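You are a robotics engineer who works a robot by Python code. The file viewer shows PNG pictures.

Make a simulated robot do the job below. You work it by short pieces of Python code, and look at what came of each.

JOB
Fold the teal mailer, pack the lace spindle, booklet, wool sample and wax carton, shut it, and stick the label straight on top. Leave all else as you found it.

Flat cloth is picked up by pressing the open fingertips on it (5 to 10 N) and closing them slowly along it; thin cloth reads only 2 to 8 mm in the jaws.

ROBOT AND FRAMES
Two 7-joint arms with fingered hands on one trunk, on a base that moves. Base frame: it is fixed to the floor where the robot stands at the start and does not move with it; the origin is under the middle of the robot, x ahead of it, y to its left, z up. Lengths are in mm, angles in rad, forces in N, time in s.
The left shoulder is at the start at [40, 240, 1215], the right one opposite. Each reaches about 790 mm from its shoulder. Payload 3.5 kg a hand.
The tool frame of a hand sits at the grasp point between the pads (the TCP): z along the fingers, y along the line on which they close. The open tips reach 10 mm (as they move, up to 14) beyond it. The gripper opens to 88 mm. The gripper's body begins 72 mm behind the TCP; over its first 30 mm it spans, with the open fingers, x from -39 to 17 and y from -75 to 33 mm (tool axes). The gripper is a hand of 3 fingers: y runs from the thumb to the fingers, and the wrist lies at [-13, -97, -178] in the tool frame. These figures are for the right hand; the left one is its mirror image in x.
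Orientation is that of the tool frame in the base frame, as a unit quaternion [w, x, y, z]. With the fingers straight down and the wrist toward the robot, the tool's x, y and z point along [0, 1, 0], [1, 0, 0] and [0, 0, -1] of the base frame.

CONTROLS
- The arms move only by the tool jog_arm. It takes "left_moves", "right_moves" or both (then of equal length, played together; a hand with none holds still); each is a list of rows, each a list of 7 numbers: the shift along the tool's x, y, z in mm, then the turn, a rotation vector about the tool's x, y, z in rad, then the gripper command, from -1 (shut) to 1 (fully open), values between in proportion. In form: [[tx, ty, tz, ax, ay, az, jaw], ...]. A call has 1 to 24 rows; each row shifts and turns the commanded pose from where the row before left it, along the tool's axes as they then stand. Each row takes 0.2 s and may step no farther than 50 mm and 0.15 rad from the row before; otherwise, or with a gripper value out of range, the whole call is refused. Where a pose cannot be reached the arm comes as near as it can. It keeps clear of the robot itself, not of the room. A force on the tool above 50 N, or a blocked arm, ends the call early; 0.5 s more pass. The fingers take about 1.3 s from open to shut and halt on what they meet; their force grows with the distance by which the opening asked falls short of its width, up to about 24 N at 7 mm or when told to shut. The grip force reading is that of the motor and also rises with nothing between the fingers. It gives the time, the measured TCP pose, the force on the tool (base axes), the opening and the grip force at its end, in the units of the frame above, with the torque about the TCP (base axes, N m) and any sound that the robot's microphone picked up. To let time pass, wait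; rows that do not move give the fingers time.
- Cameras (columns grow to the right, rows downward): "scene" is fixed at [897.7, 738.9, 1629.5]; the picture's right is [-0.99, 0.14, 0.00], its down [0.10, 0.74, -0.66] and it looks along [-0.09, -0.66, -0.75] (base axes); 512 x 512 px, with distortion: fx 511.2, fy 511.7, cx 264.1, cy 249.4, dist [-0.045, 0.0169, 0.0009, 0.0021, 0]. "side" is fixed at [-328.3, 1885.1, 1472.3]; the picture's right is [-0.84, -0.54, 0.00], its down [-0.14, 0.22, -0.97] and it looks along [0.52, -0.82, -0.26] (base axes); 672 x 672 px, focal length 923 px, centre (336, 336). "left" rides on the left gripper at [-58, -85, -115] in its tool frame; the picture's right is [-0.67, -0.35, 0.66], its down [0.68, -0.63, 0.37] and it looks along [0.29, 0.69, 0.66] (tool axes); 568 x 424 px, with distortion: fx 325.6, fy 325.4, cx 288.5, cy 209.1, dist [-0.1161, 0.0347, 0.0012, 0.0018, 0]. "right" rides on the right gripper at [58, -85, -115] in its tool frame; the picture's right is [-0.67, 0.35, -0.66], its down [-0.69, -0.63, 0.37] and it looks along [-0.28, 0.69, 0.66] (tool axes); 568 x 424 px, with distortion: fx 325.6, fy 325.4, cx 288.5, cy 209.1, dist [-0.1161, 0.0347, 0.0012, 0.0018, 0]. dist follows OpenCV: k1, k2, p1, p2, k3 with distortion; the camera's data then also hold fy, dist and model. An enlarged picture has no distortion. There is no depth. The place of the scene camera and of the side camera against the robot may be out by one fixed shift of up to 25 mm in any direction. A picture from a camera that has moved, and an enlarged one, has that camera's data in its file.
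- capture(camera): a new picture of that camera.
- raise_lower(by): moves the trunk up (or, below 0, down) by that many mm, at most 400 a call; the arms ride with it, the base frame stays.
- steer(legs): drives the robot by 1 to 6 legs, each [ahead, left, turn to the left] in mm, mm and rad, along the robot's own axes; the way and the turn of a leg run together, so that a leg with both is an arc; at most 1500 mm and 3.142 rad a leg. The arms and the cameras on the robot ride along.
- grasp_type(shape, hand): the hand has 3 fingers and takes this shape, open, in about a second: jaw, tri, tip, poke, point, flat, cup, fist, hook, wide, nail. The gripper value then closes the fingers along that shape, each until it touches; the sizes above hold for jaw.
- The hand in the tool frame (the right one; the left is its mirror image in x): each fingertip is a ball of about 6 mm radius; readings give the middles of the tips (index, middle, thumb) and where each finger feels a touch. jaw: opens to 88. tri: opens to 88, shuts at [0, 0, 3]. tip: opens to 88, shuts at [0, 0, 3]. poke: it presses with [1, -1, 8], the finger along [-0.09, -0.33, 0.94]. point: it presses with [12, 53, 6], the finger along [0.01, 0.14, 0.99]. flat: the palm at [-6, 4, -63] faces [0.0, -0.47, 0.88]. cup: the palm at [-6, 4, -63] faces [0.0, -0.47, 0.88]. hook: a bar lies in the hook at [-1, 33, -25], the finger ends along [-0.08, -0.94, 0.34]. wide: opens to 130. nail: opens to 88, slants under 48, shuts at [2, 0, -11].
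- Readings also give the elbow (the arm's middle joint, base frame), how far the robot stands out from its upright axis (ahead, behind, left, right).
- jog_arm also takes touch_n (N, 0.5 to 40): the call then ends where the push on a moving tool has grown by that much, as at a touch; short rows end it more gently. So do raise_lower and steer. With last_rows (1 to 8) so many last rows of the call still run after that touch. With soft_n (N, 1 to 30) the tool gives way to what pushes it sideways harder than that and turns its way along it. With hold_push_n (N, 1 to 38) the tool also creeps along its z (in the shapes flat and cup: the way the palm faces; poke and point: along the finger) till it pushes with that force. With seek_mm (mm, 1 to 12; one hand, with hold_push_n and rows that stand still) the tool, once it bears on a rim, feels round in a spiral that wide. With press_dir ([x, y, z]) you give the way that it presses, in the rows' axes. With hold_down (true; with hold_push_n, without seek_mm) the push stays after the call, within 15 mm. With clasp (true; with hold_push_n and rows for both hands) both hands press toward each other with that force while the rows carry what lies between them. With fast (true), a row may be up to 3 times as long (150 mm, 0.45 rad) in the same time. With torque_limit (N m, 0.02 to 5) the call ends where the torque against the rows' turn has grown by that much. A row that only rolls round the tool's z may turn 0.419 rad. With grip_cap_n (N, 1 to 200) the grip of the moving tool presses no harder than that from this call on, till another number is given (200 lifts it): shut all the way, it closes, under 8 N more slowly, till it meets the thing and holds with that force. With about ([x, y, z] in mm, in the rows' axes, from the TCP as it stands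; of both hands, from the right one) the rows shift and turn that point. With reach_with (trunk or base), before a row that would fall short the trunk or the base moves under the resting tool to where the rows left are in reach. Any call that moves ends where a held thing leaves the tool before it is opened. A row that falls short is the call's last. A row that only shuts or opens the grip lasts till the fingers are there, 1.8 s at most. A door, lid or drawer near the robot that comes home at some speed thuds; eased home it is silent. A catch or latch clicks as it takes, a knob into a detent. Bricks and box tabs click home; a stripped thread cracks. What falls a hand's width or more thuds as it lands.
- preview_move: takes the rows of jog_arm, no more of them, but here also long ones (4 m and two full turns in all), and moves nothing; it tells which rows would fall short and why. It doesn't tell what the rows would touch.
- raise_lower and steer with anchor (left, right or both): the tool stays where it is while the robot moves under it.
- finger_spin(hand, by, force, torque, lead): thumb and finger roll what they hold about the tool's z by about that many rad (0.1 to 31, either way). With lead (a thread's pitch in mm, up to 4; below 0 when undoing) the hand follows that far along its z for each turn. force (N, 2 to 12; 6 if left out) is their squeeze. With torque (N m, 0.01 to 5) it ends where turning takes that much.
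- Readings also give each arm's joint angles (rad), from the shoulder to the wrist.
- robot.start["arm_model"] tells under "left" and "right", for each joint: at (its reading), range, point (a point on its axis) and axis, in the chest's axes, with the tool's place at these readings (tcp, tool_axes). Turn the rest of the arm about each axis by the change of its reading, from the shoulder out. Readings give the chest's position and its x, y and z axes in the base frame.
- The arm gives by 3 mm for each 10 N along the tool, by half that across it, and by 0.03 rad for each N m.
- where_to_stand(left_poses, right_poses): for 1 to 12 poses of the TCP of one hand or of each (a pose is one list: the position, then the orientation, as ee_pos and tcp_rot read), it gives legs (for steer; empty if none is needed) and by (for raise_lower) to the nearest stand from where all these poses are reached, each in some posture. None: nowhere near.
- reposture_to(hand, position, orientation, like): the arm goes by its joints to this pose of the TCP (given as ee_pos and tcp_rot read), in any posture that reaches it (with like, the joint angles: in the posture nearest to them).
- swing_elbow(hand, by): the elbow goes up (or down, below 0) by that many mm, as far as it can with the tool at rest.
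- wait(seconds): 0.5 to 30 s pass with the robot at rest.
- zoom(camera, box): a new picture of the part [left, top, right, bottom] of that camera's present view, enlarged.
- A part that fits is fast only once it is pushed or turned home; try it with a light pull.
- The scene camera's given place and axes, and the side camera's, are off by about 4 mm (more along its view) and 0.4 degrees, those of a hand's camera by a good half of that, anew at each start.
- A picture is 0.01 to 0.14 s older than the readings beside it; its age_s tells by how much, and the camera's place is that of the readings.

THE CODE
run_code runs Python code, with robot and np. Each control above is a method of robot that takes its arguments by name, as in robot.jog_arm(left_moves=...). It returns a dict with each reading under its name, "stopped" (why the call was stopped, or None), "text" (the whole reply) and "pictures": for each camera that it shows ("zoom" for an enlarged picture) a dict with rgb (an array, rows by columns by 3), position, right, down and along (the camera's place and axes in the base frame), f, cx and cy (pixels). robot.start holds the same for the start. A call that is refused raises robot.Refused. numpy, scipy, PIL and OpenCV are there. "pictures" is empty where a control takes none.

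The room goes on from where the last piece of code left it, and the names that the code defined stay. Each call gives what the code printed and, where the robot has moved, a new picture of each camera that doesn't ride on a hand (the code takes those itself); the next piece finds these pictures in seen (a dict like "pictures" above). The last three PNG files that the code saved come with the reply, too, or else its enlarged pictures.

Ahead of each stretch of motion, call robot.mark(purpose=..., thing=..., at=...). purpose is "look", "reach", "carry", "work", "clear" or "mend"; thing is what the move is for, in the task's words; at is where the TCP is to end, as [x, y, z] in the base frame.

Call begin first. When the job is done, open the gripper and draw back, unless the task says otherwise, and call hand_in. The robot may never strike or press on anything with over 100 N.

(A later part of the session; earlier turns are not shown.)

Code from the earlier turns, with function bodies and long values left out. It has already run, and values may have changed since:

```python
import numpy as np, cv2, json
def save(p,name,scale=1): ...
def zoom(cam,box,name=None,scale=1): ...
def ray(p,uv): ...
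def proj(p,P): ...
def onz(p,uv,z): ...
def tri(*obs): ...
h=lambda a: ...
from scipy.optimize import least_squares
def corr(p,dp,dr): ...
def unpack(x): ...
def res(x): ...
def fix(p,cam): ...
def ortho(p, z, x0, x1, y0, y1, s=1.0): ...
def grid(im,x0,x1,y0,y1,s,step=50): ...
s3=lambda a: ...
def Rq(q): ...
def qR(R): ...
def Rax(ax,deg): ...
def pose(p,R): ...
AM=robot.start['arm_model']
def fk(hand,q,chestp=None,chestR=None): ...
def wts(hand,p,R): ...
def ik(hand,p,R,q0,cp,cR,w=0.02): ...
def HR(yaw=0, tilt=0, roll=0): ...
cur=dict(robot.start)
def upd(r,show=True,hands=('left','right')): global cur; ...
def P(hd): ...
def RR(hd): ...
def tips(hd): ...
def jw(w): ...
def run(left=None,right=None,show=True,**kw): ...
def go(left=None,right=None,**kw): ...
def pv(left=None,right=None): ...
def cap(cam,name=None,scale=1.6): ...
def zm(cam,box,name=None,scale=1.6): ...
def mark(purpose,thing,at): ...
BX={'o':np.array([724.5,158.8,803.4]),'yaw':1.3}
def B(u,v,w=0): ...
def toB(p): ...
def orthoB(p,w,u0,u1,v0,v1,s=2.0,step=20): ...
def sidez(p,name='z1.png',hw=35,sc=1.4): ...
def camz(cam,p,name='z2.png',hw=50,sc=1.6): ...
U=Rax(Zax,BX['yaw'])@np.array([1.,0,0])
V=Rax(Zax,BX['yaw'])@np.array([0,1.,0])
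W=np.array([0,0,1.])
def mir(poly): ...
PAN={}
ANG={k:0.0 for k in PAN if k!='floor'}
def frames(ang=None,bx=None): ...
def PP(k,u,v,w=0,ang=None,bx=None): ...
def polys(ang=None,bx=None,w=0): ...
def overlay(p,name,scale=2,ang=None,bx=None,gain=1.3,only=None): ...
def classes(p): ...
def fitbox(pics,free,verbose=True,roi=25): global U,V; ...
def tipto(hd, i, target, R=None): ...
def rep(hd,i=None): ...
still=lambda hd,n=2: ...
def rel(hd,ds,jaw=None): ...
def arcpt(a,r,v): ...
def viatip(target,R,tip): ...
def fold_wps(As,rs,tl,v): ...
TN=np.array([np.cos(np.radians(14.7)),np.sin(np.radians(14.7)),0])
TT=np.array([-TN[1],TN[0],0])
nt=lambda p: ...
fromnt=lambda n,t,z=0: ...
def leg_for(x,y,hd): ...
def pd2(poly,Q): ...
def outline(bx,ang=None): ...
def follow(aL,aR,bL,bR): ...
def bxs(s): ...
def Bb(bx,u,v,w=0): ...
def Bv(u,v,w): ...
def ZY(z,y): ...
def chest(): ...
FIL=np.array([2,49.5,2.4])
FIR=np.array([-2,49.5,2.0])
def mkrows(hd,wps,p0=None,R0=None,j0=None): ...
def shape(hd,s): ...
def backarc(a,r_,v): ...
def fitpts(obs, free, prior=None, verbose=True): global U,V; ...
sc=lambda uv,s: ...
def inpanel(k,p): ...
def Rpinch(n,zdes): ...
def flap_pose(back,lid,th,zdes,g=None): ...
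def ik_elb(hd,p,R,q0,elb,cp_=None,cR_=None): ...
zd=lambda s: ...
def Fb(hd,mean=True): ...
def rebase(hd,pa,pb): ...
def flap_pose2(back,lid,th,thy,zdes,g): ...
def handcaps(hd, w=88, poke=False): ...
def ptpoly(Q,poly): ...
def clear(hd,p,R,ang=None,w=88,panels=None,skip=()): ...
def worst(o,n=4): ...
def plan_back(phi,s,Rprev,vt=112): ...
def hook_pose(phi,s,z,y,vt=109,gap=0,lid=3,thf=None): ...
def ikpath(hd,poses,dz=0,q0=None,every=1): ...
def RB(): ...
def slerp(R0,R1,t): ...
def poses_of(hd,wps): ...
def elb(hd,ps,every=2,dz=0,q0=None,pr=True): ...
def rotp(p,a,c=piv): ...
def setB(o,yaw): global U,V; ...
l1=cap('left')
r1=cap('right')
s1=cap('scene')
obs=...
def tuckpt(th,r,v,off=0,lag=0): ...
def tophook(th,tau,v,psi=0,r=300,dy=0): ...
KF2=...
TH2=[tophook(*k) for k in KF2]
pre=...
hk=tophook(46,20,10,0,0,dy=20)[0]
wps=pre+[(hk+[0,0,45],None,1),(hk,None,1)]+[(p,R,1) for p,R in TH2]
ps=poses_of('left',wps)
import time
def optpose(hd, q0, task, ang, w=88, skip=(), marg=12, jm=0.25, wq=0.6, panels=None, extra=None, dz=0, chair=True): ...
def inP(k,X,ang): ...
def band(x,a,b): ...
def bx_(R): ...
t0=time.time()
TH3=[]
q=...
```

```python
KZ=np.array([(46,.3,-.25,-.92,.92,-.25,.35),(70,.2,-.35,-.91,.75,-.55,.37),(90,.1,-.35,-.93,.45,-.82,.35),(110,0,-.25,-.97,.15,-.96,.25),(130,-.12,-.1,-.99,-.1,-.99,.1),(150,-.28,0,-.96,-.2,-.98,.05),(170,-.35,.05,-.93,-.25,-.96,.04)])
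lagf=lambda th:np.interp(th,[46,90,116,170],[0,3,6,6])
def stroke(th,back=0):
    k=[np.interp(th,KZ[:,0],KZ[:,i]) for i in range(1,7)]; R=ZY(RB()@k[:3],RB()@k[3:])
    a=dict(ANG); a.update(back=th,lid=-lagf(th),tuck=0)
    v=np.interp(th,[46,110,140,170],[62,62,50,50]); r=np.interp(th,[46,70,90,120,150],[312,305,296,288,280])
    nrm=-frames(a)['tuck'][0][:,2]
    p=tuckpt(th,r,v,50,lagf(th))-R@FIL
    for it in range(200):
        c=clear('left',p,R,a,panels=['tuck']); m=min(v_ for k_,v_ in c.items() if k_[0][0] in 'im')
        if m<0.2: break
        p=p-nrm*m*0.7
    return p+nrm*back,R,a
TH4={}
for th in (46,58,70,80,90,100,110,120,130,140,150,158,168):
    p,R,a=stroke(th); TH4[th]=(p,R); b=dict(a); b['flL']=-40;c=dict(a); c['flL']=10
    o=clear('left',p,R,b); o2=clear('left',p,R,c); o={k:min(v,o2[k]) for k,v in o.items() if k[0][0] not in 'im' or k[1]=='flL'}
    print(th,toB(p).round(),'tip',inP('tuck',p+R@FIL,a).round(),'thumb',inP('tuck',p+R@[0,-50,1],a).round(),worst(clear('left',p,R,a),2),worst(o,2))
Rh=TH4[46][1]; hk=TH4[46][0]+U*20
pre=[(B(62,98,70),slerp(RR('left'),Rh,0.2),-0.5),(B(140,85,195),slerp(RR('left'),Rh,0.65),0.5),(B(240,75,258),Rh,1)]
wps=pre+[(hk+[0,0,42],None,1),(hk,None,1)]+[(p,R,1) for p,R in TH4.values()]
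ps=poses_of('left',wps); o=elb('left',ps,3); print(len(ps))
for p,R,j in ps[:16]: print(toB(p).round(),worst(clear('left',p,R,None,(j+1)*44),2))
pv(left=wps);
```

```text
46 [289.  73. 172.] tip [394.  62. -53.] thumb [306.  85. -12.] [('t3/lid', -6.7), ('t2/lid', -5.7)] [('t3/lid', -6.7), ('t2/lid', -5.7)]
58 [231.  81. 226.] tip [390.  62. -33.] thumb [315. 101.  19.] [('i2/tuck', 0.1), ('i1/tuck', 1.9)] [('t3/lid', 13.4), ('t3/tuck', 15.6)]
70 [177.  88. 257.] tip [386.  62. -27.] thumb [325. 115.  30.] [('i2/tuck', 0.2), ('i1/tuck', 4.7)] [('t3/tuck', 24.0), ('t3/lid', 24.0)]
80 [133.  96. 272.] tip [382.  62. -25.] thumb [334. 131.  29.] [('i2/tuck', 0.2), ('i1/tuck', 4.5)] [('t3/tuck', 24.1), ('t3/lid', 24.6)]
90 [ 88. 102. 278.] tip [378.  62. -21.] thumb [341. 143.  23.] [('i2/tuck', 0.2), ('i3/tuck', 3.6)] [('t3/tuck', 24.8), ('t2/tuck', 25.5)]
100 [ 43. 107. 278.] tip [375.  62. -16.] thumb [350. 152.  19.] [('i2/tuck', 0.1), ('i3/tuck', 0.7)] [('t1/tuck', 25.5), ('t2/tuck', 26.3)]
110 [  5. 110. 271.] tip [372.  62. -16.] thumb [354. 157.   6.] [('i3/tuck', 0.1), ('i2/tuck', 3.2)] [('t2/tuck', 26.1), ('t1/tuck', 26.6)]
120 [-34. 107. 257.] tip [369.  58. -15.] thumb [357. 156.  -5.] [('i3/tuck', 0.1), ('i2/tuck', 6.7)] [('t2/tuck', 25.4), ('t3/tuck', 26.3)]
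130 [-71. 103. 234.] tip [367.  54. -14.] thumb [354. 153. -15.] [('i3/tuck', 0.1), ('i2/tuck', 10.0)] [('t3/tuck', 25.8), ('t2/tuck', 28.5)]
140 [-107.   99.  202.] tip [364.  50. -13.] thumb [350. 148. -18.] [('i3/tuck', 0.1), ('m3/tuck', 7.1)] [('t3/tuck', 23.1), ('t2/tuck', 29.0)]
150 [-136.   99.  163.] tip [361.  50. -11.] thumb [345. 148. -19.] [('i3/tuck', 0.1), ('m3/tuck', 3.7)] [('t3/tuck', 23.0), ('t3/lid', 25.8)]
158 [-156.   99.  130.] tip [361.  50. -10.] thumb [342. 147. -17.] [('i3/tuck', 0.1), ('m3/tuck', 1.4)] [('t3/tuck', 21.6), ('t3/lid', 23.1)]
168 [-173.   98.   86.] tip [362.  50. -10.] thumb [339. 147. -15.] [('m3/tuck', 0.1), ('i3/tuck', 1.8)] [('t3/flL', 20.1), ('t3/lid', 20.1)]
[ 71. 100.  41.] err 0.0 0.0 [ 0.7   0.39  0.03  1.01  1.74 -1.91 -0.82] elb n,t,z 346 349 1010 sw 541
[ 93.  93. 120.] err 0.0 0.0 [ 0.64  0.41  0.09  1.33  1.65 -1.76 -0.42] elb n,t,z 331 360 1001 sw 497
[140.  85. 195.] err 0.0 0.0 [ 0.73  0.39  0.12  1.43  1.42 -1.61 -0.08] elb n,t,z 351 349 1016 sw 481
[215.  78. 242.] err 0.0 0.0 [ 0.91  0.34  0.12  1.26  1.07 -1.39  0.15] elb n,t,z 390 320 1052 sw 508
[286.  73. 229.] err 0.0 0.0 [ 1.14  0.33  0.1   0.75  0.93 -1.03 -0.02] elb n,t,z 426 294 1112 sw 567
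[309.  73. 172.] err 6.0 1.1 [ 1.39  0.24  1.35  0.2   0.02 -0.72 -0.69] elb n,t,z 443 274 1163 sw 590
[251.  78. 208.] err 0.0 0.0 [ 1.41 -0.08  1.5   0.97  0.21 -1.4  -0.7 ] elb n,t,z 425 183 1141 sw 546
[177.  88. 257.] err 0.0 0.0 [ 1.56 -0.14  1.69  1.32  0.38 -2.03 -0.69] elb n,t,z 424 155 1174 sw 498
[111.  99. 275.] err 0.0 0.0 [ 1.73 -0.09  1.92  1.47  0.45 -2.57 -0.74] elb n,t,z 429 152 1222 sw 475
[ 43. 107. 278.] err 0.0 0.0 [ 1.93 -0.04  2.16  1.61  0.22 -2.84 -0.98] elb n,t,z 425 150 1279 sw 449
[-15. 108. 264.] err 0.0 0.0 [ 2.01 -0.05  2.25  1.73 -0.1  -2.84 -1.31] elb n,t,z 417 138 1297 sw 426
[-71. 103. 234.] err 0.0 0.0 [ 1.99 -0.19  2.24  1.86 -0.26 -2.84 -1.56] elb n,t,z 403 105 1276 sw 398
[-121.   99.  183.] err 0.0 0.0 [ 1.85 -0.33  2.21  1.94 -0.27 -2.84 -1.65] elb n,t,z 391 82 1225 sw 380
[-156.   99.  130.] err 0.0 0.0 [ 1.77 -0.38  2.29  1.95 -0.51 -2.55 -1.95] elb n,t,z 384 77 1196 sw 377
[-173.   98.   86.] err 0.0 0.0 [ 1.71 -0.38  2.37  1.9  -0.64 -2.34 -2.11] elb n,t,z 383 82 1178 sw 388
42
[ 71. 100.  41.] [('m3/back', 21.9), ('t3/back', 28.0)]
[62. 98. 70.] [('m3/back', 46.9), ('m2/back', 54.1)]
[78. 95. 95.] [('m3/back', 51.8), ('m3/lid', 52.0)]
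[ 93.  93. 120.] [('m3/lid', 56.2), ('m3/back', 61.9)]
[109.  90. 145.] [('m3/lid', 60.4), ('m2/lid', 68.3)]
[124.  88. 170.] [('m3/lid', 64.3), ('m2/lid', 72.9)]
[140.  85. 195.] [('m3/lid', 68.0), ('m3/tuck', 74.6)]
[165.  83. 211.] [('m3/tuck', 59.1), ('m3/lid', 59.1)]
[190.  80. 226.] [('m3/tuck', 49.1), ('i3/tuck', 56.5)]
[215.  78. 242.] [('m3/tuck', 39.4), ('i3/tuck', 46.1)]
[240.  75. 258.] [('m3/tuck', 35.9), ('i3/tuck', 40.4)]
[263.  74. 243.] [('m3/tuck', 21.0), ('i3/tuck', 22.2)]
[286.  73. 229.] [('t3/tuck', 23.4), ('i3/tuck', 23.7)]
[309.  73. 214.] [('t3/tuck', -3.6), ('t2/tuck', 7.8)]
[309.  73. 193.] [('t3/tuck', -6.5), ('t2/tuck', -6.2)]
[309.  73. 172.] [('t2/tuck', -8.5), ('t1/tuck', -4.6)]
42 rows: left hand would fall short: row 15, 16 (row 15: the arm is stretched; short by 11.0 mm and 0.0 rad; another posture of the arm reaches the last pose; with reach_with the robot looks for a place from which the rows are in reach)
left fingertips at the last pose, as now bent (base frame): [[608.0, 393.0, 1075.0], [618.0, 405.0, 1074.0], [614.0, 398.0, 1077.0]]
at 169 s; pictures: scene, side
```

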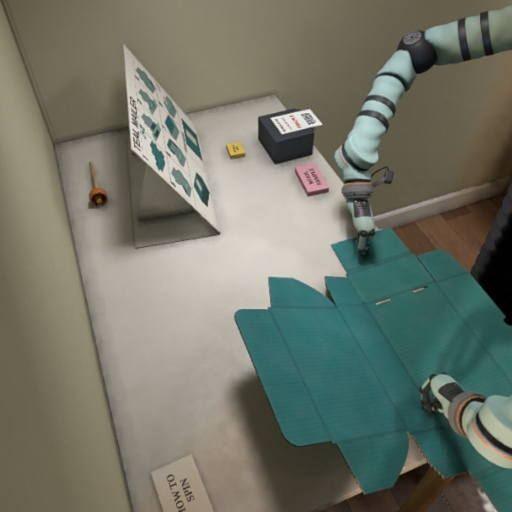

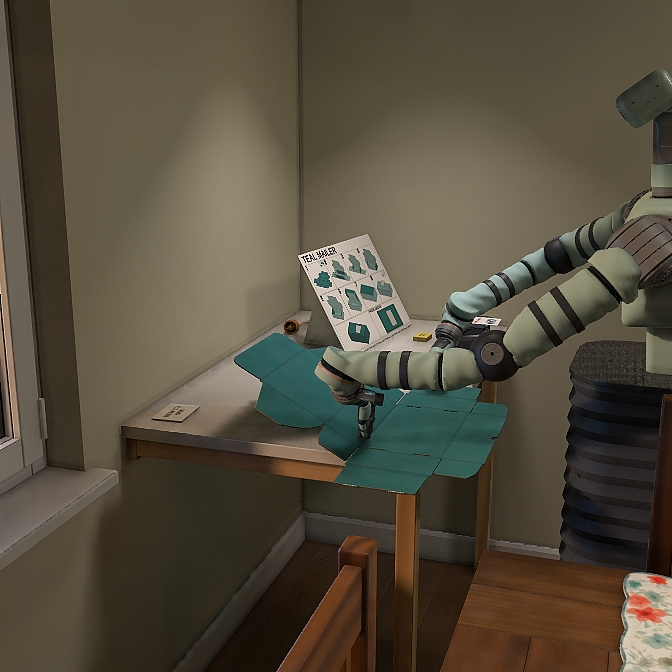

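```python
TH4[46]=(tuckpt(46,315,62,21)-Rh@FIL,Rh)
p,R,a=stroke(58); TH4[58]=(tuckpt(58,310,62,21,1)-R@FIL,R)
for th in (46,58):
    a=dict(ANG); a.update(back=th,lid=-lagf(th),tuck=0); print(toB(TH4[th][0]),worst(clear('left',*TH4[th],a),5))
hk=TH4[46][0]+U*14
wps=pre+[(hk+[0,0,42],None,1),(hk,None,1)]+[(p,R,1) for p,R in TH4.values()]
ps=poses_of('left',wps); o=elb('left',ps,3); print(len(ps))
for p,R,j in ps[9:16]: print(toB(p).round(),worst(clear('left',p,R,None,(j+1)*44),2))
mark('work','teal mailer',hk+[0,0,42])
r=go(left=wps[:4])
l1=cap('left'); s1=cap('scene'); s2=cap('side')
overlay(s1,'o1.png'); overlay(l1,'o2.png'); overlay(s2,'o3.png',1.5)
```

```text
[270.55  72.71 194.17] [('i2/tuck', -2.7), ('i3/tuck', -0.6), ('m2/tuck', 2.4), ('m1/tuck', 6.0), ('m3/tuck', 6.4)]
[224.8   80.94 231.62] [('i2/tuck', -2.5), ('i3/tuck', 0.5), ('m2/tuck', 5.5), ('m1/tuck', 6.8), ('i1/tuck', 7.3)]
[ 71. 100.  41.] err 0.0 0.0 [ 0.7   0.39  0.03  1.01  1.74 -1.91 -0.82] elb n,t,z 346 349 1010 sw 541
[ 93.  93. 120.] err 0.0 0.0 [ 0.64  0.41  0.09  1.33  1.65 -1.76 -0.42] elb n,t,z 331 360 1001 sw 497
[140.  85. 195.] err 0.0 0.0 [ 0.73  0.39  0.12  1.43  1.42 -1.61 -0.08] elb n,t,z 351 349 1016 sw 481
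[215.  78. 242.] err 0.0 0.0 [ 0.91  0.34  0.12  1.26  1.07 -1.39  0.15] elb n,t,z 390 320 1052 sw 508
[285.  73. 236.] err 0.0 0.0 [ 1.14  0.33  0.1   0.78  0.93 -1.06  0.  ] elb n,t,z 426 295 1112 sw 565
[271.  73. 194.] err 0.0 0.0 [ 1.03  0.31  0.1   0.86  0.91 -1.02 -0.02] elb n,t,z 410 297 1080 sw 557
[201.  85. 244.] err 0.0 0.0 [ 0.9   0.4   0.14  1.22  1.31 -1.45 -0.01] elb n,t,z 388 336 1056 sw 514
[133.  96. 272.] err 0.0 0.0 [ 0.83  0.51  0.15  1.4   1.72 -1.76 -0.02] elb n,t,z 373 373 1053 sw 486
[ 66. 105. 278.] err 0.0 0.0 [ 0.76  0.62  0.11  1.53  2.08 -1.97 -0.03] elb n,t,z 353 408 1054 sw 463
[  5. 110. 271.] err 0.0 0.0 [ 0.69  0.74  0.03  1.66  2.36 -2.11 -0.03] elb n,t,z 334 440 1060 sw 439
[-53. 105. 245.] err 0.0 0.0 [ 0.63  0.82 -0.08  1.79  2.51 -2.19 -0.02] elb n,t,z 315 460 1062 sw 412
[-107.   99.  202.] err 0.0 0.0 [ 0.53  0.84 -0.17  1.91  2.56 -2.22 -0.  ] elb n,t,z 291 469 1049 sw 387
[-146.   99.  147.] err 0.0 0.0 [ 0.41  0.81 -0.25  1.93  2.52 -2.25 -0.03] elb n,t,z 265 467 1025 sw 382
[-173.   98.   86.] err 0.0 0.0 [ 0.3   0.73 -0.29  1.89  2.41 -2.3  -0.11] elb n,t,z 236 453 996 sw 391
40
[215.  78. 242.] [('m3/tuck', 39.4), ('i3/tuck', 46.1)]
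[240.  75. 258.] [('m3/tuck', 35.9), ('i3/tuck', 40.4)]
[262.  74. 247.] [('m3/tuck', 24.3), ('i3/tuck', 25.9)]
[285.  73. 236.] [('i3/tuck', 26.6), ('m3/tuck', 29.5)]
[285.  73. 215.] [('t3/tuck', 15.7), ('t3/lid', 17.6)]
[285.  73. 194.] [('t3/lid', 1.4), ('t3/tuck', 3.5)]
[271.  73. 194.] [('i2/tuck', -1.9), ('i3/tuck', 1.6)]
t 173.2 stopped: None
 left pos [765.2, 410.0, 1040.5] F [0.2, -0.6, -0.1] T [-0.02, 0.0, -0.02] w 80.8 g 0.1
 right pos [586.5, 22.6, 811.4] F [0.7, 5.0, 13.7] T [0.13, 0.02, -0.03] w 0.2 g 0.1
  right_still pressing with: 14
  right_touch: [[3.5, 6.9, 8.5], None, None]
  left joints allow a turn about the tool's z of: [0.349, -1.222]
at 174 s; pictures: scene, side, o1.png, o2.png, o3.png
```

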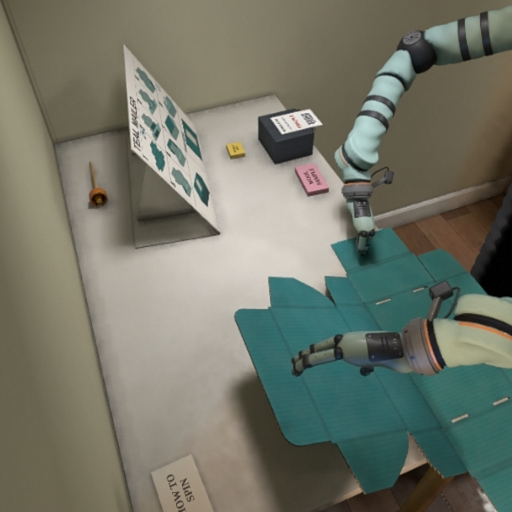

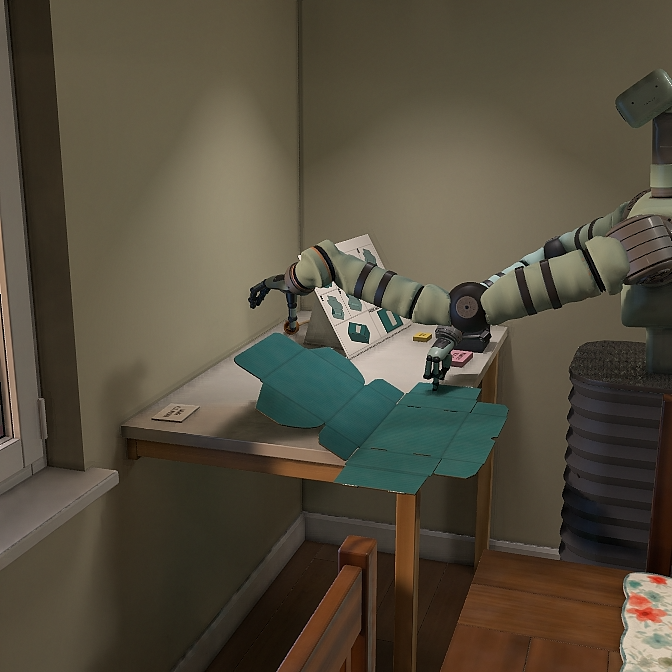

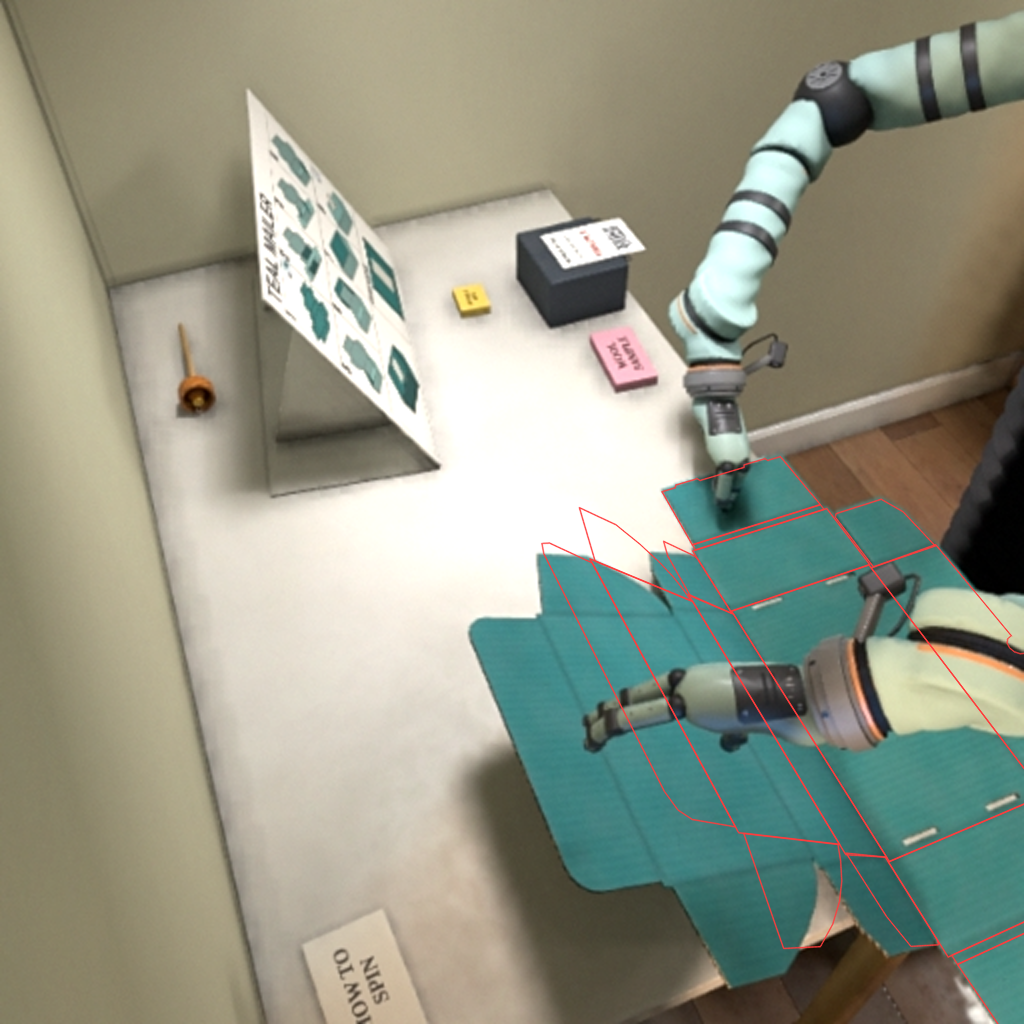

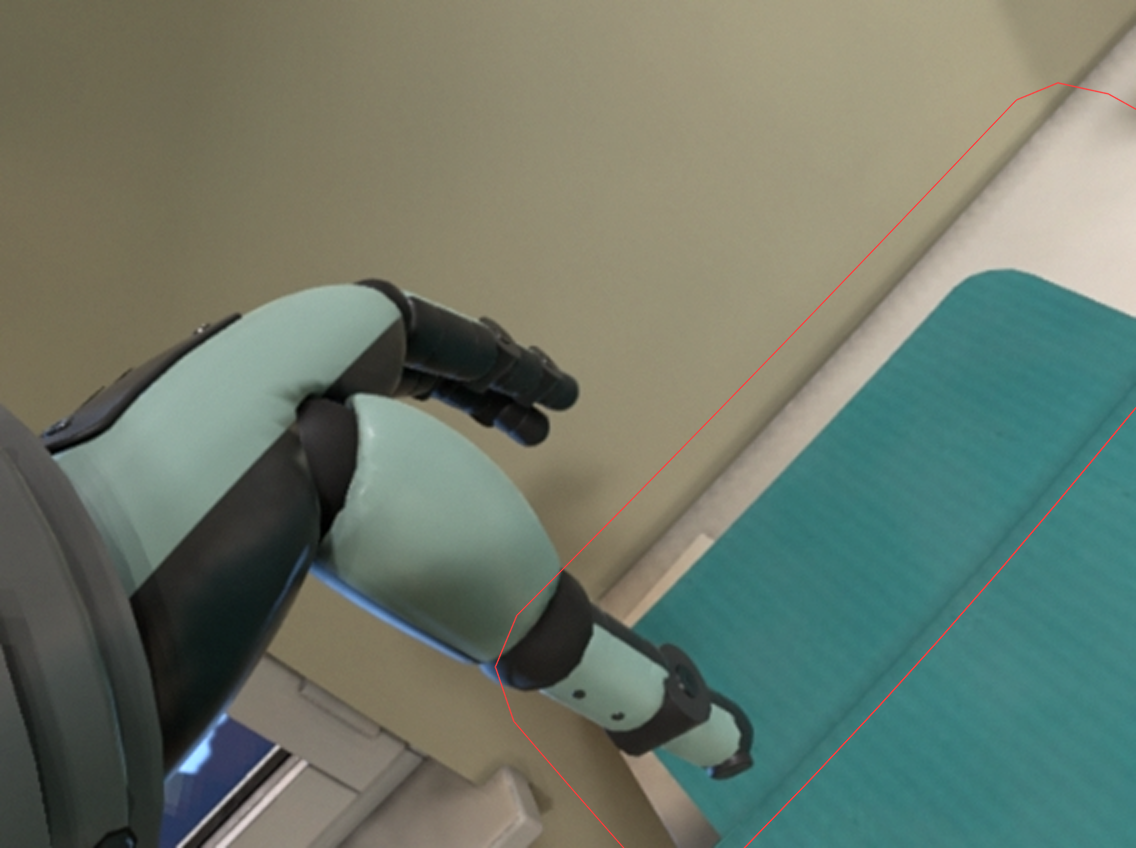

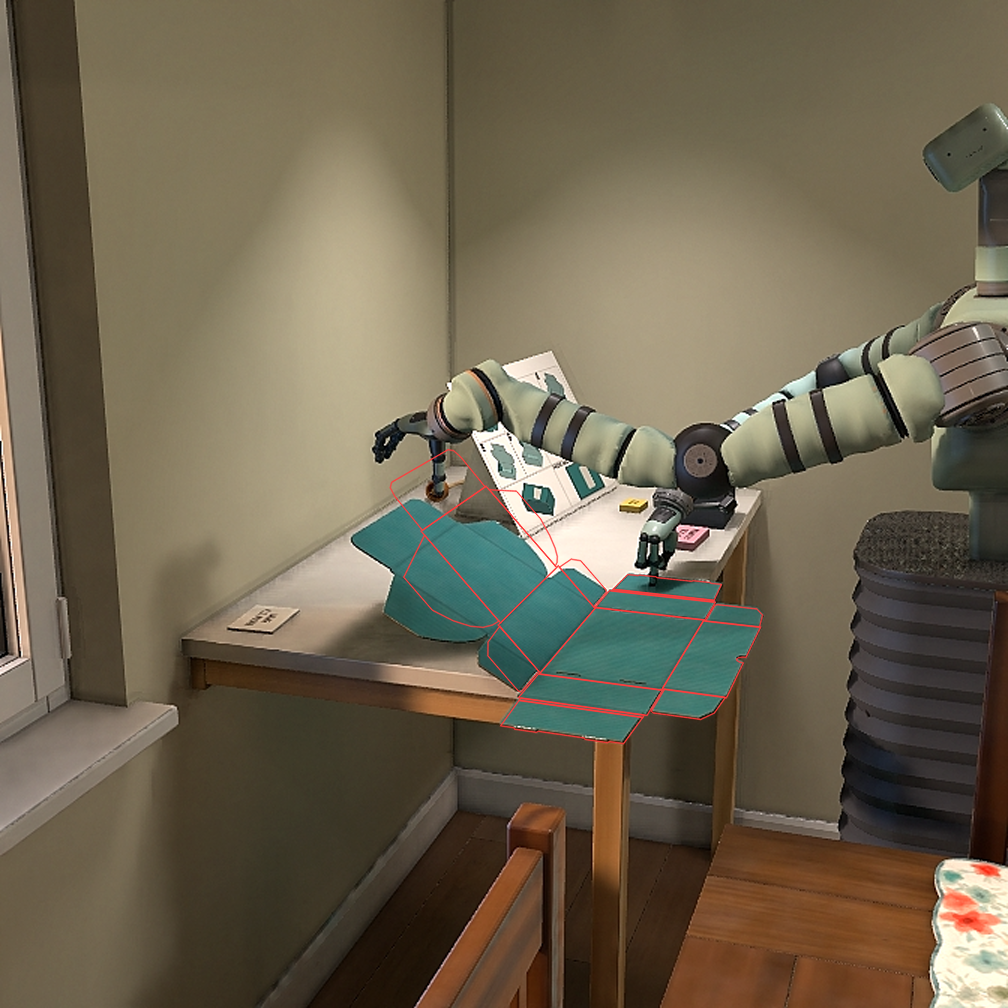

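```python
ANG.update(back=28.1)
for tau,psi,v in ((25,-15,50),(40,-10,20),(50,-5,0)):
    R=HR(BX['yaw']+psi,tau); p=tuckpt(28.1,320,v)+U*12-R@np.array([2,45,-16.])
    print(toB(p).round(),worst(clear('left',p,R),3))
    pv(left=[(p,R,1)])
    print(robot.where_to_stand(left_poses=[[*map(float,p),*map(float,qR(R))]])['text'])
```

```text
[343.  57. 114.] [('t2/lid', -7.6), ('t2/tuck', -7.5), ('t3/lid', -5.2)]
4 rows: left hand would fall short: row 3, 4 (row 3: the arm is stretched; short by 35.0 mm and 0.052 rad; the last pose is in reach with the trunk moved by -150.0 mm; with reach_with the robot looks for a place from which the rows are in reach)
left fingertips at the last pose, as now bent (base frame): [[870.0, 402.0, 938.0], [870.0, 416.0, 937.0], [780.0, 409.0, 896.0]]
legs: [[75.0, 0.0, 0.0]]
by: -200.0
[352.  22. 107.] [('t1/lid', -12.4), ('t1/tuck', -11.4), ('t2/lid', -8.4)]
5 rows: left hand would fall short: row 3, 4, 5 (row 3: the arm is stretched; short by 4.0 mm and 0.017 rad; the last pose is in reach with the trunk moved by -150.0 mm; with reach_with the robot looks for a place from which the rows are in reach)
left fingertips at the last pose, as now bent (base frame): [[881.0, 375.0, 941.0], [880.0, 389.0, 940.0], [804.0, 375.0, 877.0]]
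legs: [[75.0, 0.0, 0.0]]
by: -200.0
[360.  -1. 103.] [('t1/lid', -11.8), ('t1/tuck', -7.5), ('i2/tuck', 1.2)]
5 rows: left hand would fall short: row 3, 4, 5 (row 3: the arm is stretched; short by 6.0 mm and 0.017 rad; the last pose is in reach with the trunk moved by -150.0 mm; with reach_with the robot looks for a place from which the rows are in reach)
left fingertips at the last pose, as now bent (base frame): [[887.0, 357.0, 944.0], [886.0, 371.0, 943.0], [823.0, 352.0, 868.0]]
legs: [[75.0, 0.0, 0.0]]
by: -200.0
at 177 s; pictures: scene, side
```

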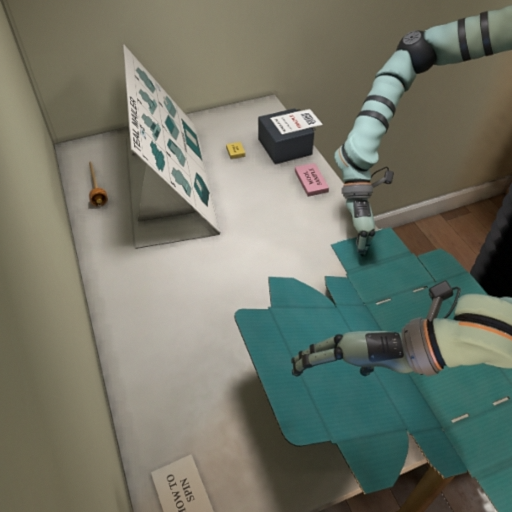

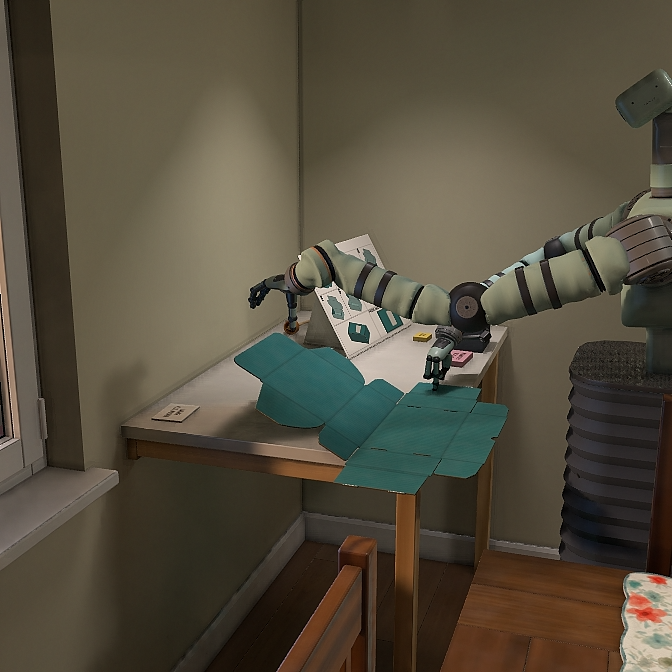

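```python
mark('reach','teal mailer',P('left'))
c0=chest()
r=upd(robot.raise_lower(by=-150,anchor='both'))
print(cur['chest position'],cur['chest axes'],cur['left_joint angles'],cur['right_joint angles'],nt(cur['left_elbow']),cur['left_elbow'],cur['right_elbow'],cur['trunk travel left (down, up)'])
for hd in ('left','right'): print(fk(hd,np.array(cur[hd+'_joint angles']),*chest())[2][1])
```

```text
t 180.3 stopped: None
 left pos [764.4, 410.7, 1043.1] F [0.8, -0.6, -0.3] T [0.03, 0.01, 0.02] w 80.8 g 0.1
 right pos [586.8, 20.7, 810.2] F [1.8, 2.6, 12.7] T [0.16, 0.03, 0.0] w 0.2 g 0.0
  right_still pressing with: 14
  right_touch: [[2.7, 7.2, 10.0], None, None]
[123.9, 61.4, 1058.2] [[0.9457, 0.2001, -0.2562], [-0.2071, 0.9783, -0.0004], [0.2506, 0.0534, 0.9666]] [1.401, 0.442, 0.197, 1.232, 1.056, -1.702, 0.471] [1.332, 1.304, -1.279, 1.977, 2.005, -0.637, -0.367] [493.63 300.58] [401.2, 416.0, 981.6] [458.7, -353.7, 1051.3] [-141.0, 313.0]
[ 132.93  304.65 1059.84]
[ 229.97 -156.71 1058.98]
at 180 s; pictures: scene, side
```

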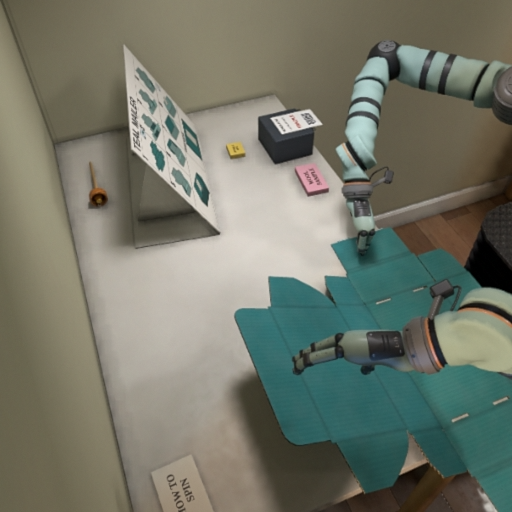

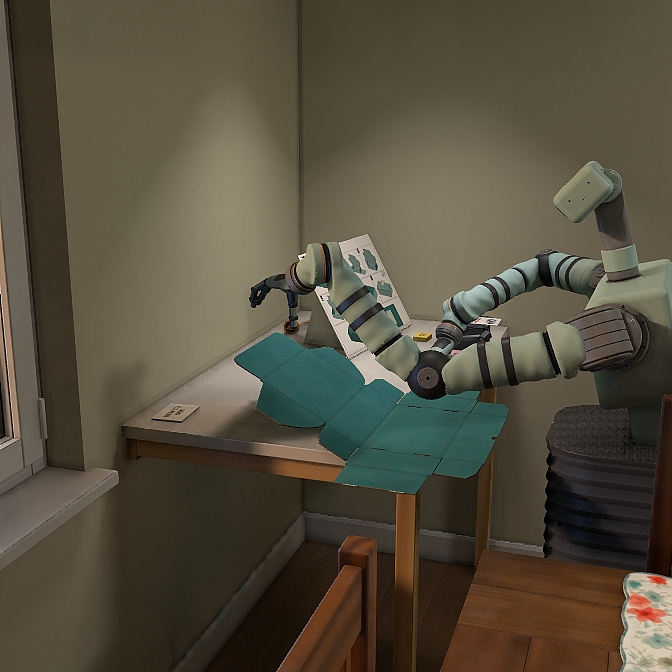

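```python
def armclear(pts,ang=None,panels=None):
    T=frames(ang); ts=np.linspace(0,1,9)[:,None]; out={}
    for n,a,b,r in (('upper',pts[1],pts[3],48),('elbow',pts[3],pts[3],55),('fore',pts[3],pts[5],45),('wrist',pts[5],pts[6],48)):
        X=a+(b-a)*ts
        for k in (panels or PAN):
            Rp,tp=T[k]; out[(n,k)]=(ptpoly((X-tp)@Rp,PAN[k][3])-r).min()
    return out
KZ=np.array([(28,.05,-.25,-.97,.96,-.25,.1),(46,.2,-.3,-.93,.9,-.3,.3),(70,.25,-.4,-.88,.7,-.55,.45),(90,.2,-.45,-.87,.45,-.75,.48),(110,.1,-.4,-.91,.15,-.9,.41),(130,-.05,-.3,-.95,-.1,-.95,.3),(150,-.22,-.15,-.96,-.2,-.96,.2),(170,-.3,-.05,-.95,-.25,-.96,.12)])
def stroke(th,back=0):
    k=[np.interp(th,KZ[:,0],KZ[:,i]) for i in range(1,7)]; R=ZY(RB()@k[:3],RB()@k[3:])
    a=dict(ANG); a.update(back=th,lid=-lagf(th),tuck=0)
    v=np.interp(th,[46,110,140,170],[62,62,50,50])
    if th<65:
        return tuckpt(th,320,v,-1.5,lagf(th))-R@np.array([-3,45,-22.]),R,a
    r=np.interp(th,[70,90,120,150],[305,296,288,280])
    nrm=-frames(a)['tuck'][0][:,2]
    p=tuckpt(th,r,v,36,lagf(th))-R@FIL
    for it in range(200):
        c=clear('left',p,R,a,panels=['tuck']); m=min(v_ for k_,v_ in c.items() if k_[0][0] in 'im')
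        if m<0.2: break
        p=p-nrm*m*0.7
    return p+nrm*back,R,a
THS=(28,36,46,58,70,80,90,100,110,120,130,140,150,158,168)
TH4={th:stroke(th) for th in THS}
q=np.array(cur['left_joint angles'])
for th,(p,R,a) in TH4.items():
    q,e,ea,pts=ik('left',p,R,q,*chest(),0.005)
    print(th,toB(p).round(),'tip',inP('tuck',p+R@FIL,a).round(),worst({k:v for k,v in clear('left',p,R,a).items() if k[0][0] not in 'im'},1),round(e,1),q.round(2),nt(pts[3]).round(),round(pts[3][2]),worst(armclear(pts,a),2))
```

```text
28 [323.  70. 122.] tip [396.  59. -26.] [('t3/lid', 4.7)] 0.0 [ 1.53  0.43  0.14  0.6   0.99 -1.44  0.23] [505. 282.] 1014 [('wrist/tuck', 82.2), ('wrist/lid', 84.5)]
36 [302.  71. 156.] tip [395.  59. -26.] [('t3/lid', 9.8)] 0.0 [ 1.42  0.43  0.18  0.94  1.07 -1.6   0.35] [496. 294.] 980 [('wrist/tuck', 82.9), ('wrist/lid', 87.1)]
46 [269.  72. 194.] tip [393.  58. -25.] [('t3/lid', 15.6)] 0.0 [ 1.32  0.43  0.21  1.24  1.17 -1.74  0.45] [485. 306.] 953 [('wrist/tuck', 83.0), ('wrist/lid', 90.3)]
58 [224.  76. 231.] tip [390.  56. -23.] [('t3/lid', 21.3)] 0.0 [ 1.27  0.48  0.26  1.43  1.43 -1.9   0.46] [478. 326.] 945 [('wrist/tuck', 77.8), ('elbow/sL', 86.3)]
70 [182.  89. 252.] tip [386.  62. -31.] [('t3/lid', 14.0)] 0.0 [ 1.21  0.54  0.31  1.56  1.68 -1.98  0.43] [467. 350.] 936 [('wrist/tuck', 68.4), ('elbow/efL', 78.1)]
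80 [137.  94. 266.] tip [382.  62. -28.] [('t3/lid', 14.7)] 0.0 [ 1.16  0.63  0.32  1.65  1.94 -2.06  0.44] [457. 377.] 936 [('wrist/tuck', 66.6), ('elbow/iL', 80.5)]
90 [ 92.  99. 271.] tip [377.  62. -25.] [('t3/lid', 15.0)] 0.0 [ 1.1   0.7   0.34  1.74  2.17 -2.1   0.43] [442. 401.] 932 [('wrist/tuck', 65.5), ('elbow/iL', 80.2)]
100 [ 46. 104. 271.] tip [375.  62. -20.] [('t3/lid', 20.3)] 0.0 [ 1.05  0.79  0.32  1.8   2.42 -2.15  0.41] [428. 428.] 938 [('wrist/tuck', 67.0), ('elbow/iL', 91.4)]
110 [  5. 107. 263.] tip [372.  62. -16.] [('t3/lid', 22.9)] 0.0 [ 0.99  0.86  0.32  1.87  2.63 -2.19  0.37] [412. 447.] 939 [('wrist/tuck', 69.2), ('elbow/iL', 99.4)]
120 [-34. 105. 248.] tip [370.  58. -16.] [('t3/lid', 21.7)] 0.0 [ 0.94  0.92  0.28  1.94  2.79 -2.21  0.36] [398. 463.] 940 [('wrist/tuck', 71.6), ('wrist/flL', 107.1)]
130 [-71. 102. 224.] tip [367.  54. -15.] [('t3/lid', 18.4)] 2.8 [ 0.8   1.17  0.15  2.03  2.84 -1.92  0.03] [352. 513.] 974 [('wrist/tuck', 75.4), ('wrist/flL', 99.7)]
140 [-107.   98.  194.] tip [364.  50. -13.] [('t3/lid', 16.3)] 7.0 [ 0.7   1.24  0.11  2.15  2.84 -1.85 -0.02] [330. 527.] 978 [('wrist/tuck', 78.7), ('wrist/flL', 92.0)]
150 [-135.   98.  157.] tip [362.  50. -12.] [('t3/lid', 15.6)] 7.3 [ 0.61  1.3   0.03  2.23  2.84 -1.81 -0.1 ] [312. 537.] 985 [('wrist/flL', 83.9), ('wrist/tuck', 88.3)]
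158 [-156.   98.  124.] tip [361.  50. -10.] [('t3/lid', 15.5)] 0.2 [ 0.53  1.34 -0.02  2.27  2.84 -1.79 -0.18] [297. 543.] 988 [('wrist/flL', 79.5), ('wrist/tuck', 97.0)]
168 [-174.   98.   80.] tip [362.  50.  -9.] [('t3/lid', 15.1)] 0.0 [ 0.45  1.29 -0.09  2.31  2.73 -1.8  -0.19] [287. 541.] 967 [('wrist/flL', 70.7), ('wrist/lid', 93.7)]
at 180 s; pictures: none, as the robot has not moved
```

```python
KZ=np.array([(28,.03,-.25,-.97,.96,-.25,.08),(46,.2,-.3,-.93,.9,-.3,.3),(70,.25,-.4,-.88,.7,-.55,.45),(90,.2,-.42,-.88,.45,-.75,.46),(110,.15,-.32,-.93,.25,-.9,.35),(130,.05,-.15,-.98,.1,-.98,.15),(150,-.1,-.02,-.99,0,-1,.02),(170,-.2,0,-.98,-.1,-1,.02)])
TH4={th:stroke(th) for th in THS}
q=np.array(cur['left_joint angles'])
for th,(p,R,a) in TH4.items():
    q,e,ea,pts=ik('left',p,R,q,*chest(),0.005)
    b=dict(a); b['flL']=-45
    print(th,toB(p).round(),'tip',inP('tuck',p+R@FIL,a).round(),worst({k:v for k,v in clear('left',p,R,b).items() if k[0][0] not in 'im'},1),round(e,1),q.round(2),nt(pts[3]).round(),round(pts[3][2]))
p0,R0,_=TH4[28]
wps=[(p0+U*10+[0,0,40],R0,1),(p0+U*10+[0,0,3],R0,1,20),(p0,R0,1)]+[(TH4[t][0],TH4[t][1],1,30) for t in (36,46,58,70,80,90,100)]
for p,R,j in poses_of('left',wps)[:7]: print(toB(p).round(),worst(clear('left',p,R),2))
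r=pv(left=wps)
if 'every row is in reach' in r['text']:
    mark('work','teal mailer',wps[-1][0])
    r=go(left=wps)
    ANG.update(back=100,lid=-4,tuck=0)
    s1=cap('scene'); s2=cap('side'); overlay(s1,'o1.png'); overlay(s2,'o2.png',1.5); l1=cap('left'); overlay(l1,'o3.png')
```

```text
28 [322.  70. 123.] tip [396.  59. -26.] [('t3/lid', 6.7)] 0.0 [ 1.56  0.43  0.14  0.56  0.99 -1.44  0.22] [506. 281.] 1023
36 [301.  71. 157.] tip [394.  59. -26.] [('t3/lid', 10.8)] 0.0 [ 1.42  0.43  0.18  0.92  1.07 -1.61  0.35] [497. 294.] 983
46 [269.  72. 194.] tip [393.  58. -25.] [('t3/lid', 15.6)] 0.0 [ 1.32  0.43  0.22  1.24  1.17 -1.74  0.45] [485. 306.] 953
58 [224.  76. 231.] tip [390.  56. -23.] [('t3/lid', 21.3)] 0.0 [ 1.27  0.48  0.26  1.43  1.43 -1.9   0.46] [478. 326.] 945
70 [182.  89. 252.] tip [386.  62. -31.] [('t3/lid', 14.0)] 0.0 [ 1.21  0.54  0.31  1.56  1.68 -1.98  0.43] [468. 350.] 936
80 [137.  95. 267.] tip [382.  62. -28.] [('t3/lid', 15.4)] 0.0 [ 1.16  0.63  0.31  1.65  1.94 -2.07  0.45] [457. 378.] 939
90 [ 91. 100. 272.] tip [377.  62. -25.] [('t3/lid', 16.7)] 0.0 [ 1.11  0.71  0.32  1.74  2.18 -2.11  0.44] [443. 404.] 937
100 [ 44. 104. 273.] tip [375.  62. -20.] [('p1/tuck', 24.3)] 0.0 [ 1.05  0.82  0.3   1.85  2.37 -2.14  0.47] [427. 433.] 944
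110 [ -0. 107. 266.] tip [372.  62. -16.] [('t1/tuck', 24.8)] 0.0 [ 0.99  0.9   0.31  1.96  2.54 -2.16  0.47] [408. 457.] 947
120 [-41. 105. 253.] tip [370.  58. -16.] [('t1/tuck', 21.8)] 0.0 [ 0.94  0.99  0.29  2.06  2.67 -2.17  0.5 ] [392. 478.] 957
130 [-81. 103. 232.] tip [367.  54. -15.] [('t2/tuck', 19.1)] 0.0 [ 0.88  1.06  0.28  2.17  2.77 -2.18  0.51] [375. 492.] 960
140 [-116.   99.  202.] tip [364.  50. -14.] [('t3/tuck', 19.0)] 0.0 [ 0.79  1.08  0.27  2.28  2.82 -2.17  0.53] [358. 502.] 952
150 [-145.  100.  166.] tip [362.  50. -12.] [('t3/tuck', 21.1)] 0.0 [ 0.68  1.07  0.24  2.37  2.84 -2.18  0.53] [339. 507.] 938
158 [-165.  100.  132.] tip [361.  50. -11.] [('t3/tuck', 21.5)] 0.0 [ 0.56  1.01  0.25  2.43  2.82 -2.21  0.5 ] [317. 504.] 910
168 [-182.   99.   86.] tip [362.  50. -10.] [('t3/tuck', 21.1)] 0.0 [ 0.42  0.92  0.2   2.46  2.76 -2.27  0.44] [285. 496.] 876
[301.  73. 214.] [('m3/tuck', 65.2), ('i3/tuck', 69.4)]
[317.  72. 188.] [('m3/tuck', 34.0), ('i3/tuck', 37.4)]
[332.  70. 163.] [('i3/tuck', 14.0), ('m3/tuck', 15.4)]
[332.  70. 144.] [('i3/tuck', 8.4), ('m3/tuck', 13.8)]
[332.  70. 126.] [('t3/lid', 4.2), ('t3/tuck', 6.6)]
[322.  70. 123.] [('i2/tuck', -2.7), ('m2/tuck', 2.7)]
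[312.  71. 140.] [('i3/tuck', -7.4), ('m3/tuck', -5.9)]
20 rows: every row is in reach
left fingertips at the last pose, as now bent (base frame): [[547.0, 344.0, 1094.0], [558.0, 352.0, 1093.0], [497.0, 419.0, 1054.0]]
t 188.1 stopped: None
 left pos [524.4, 382.2, 1077.8] F [0.4, 0.5, -0.4] T [0.01, 0.02, 0.04] w 83.3 g 0.1
 right pos [586.5, 21.2, 811.5] F [0.2, -3.2, 16.2] T [0.11, 0.08, 0.01] w 0.2 g 0.0
  left_touch: [[-12.3, 34.1, -31.3], None, None]
  right_still pressing with: 14
  right_touch: [[3.7, 5.0, 8.4], None, None]
  left joints allow a turn about the tool's z of: [0.698, -2.094]
at 188 s; pictures: scene, side, o1.png, o2.png, o3.png
```

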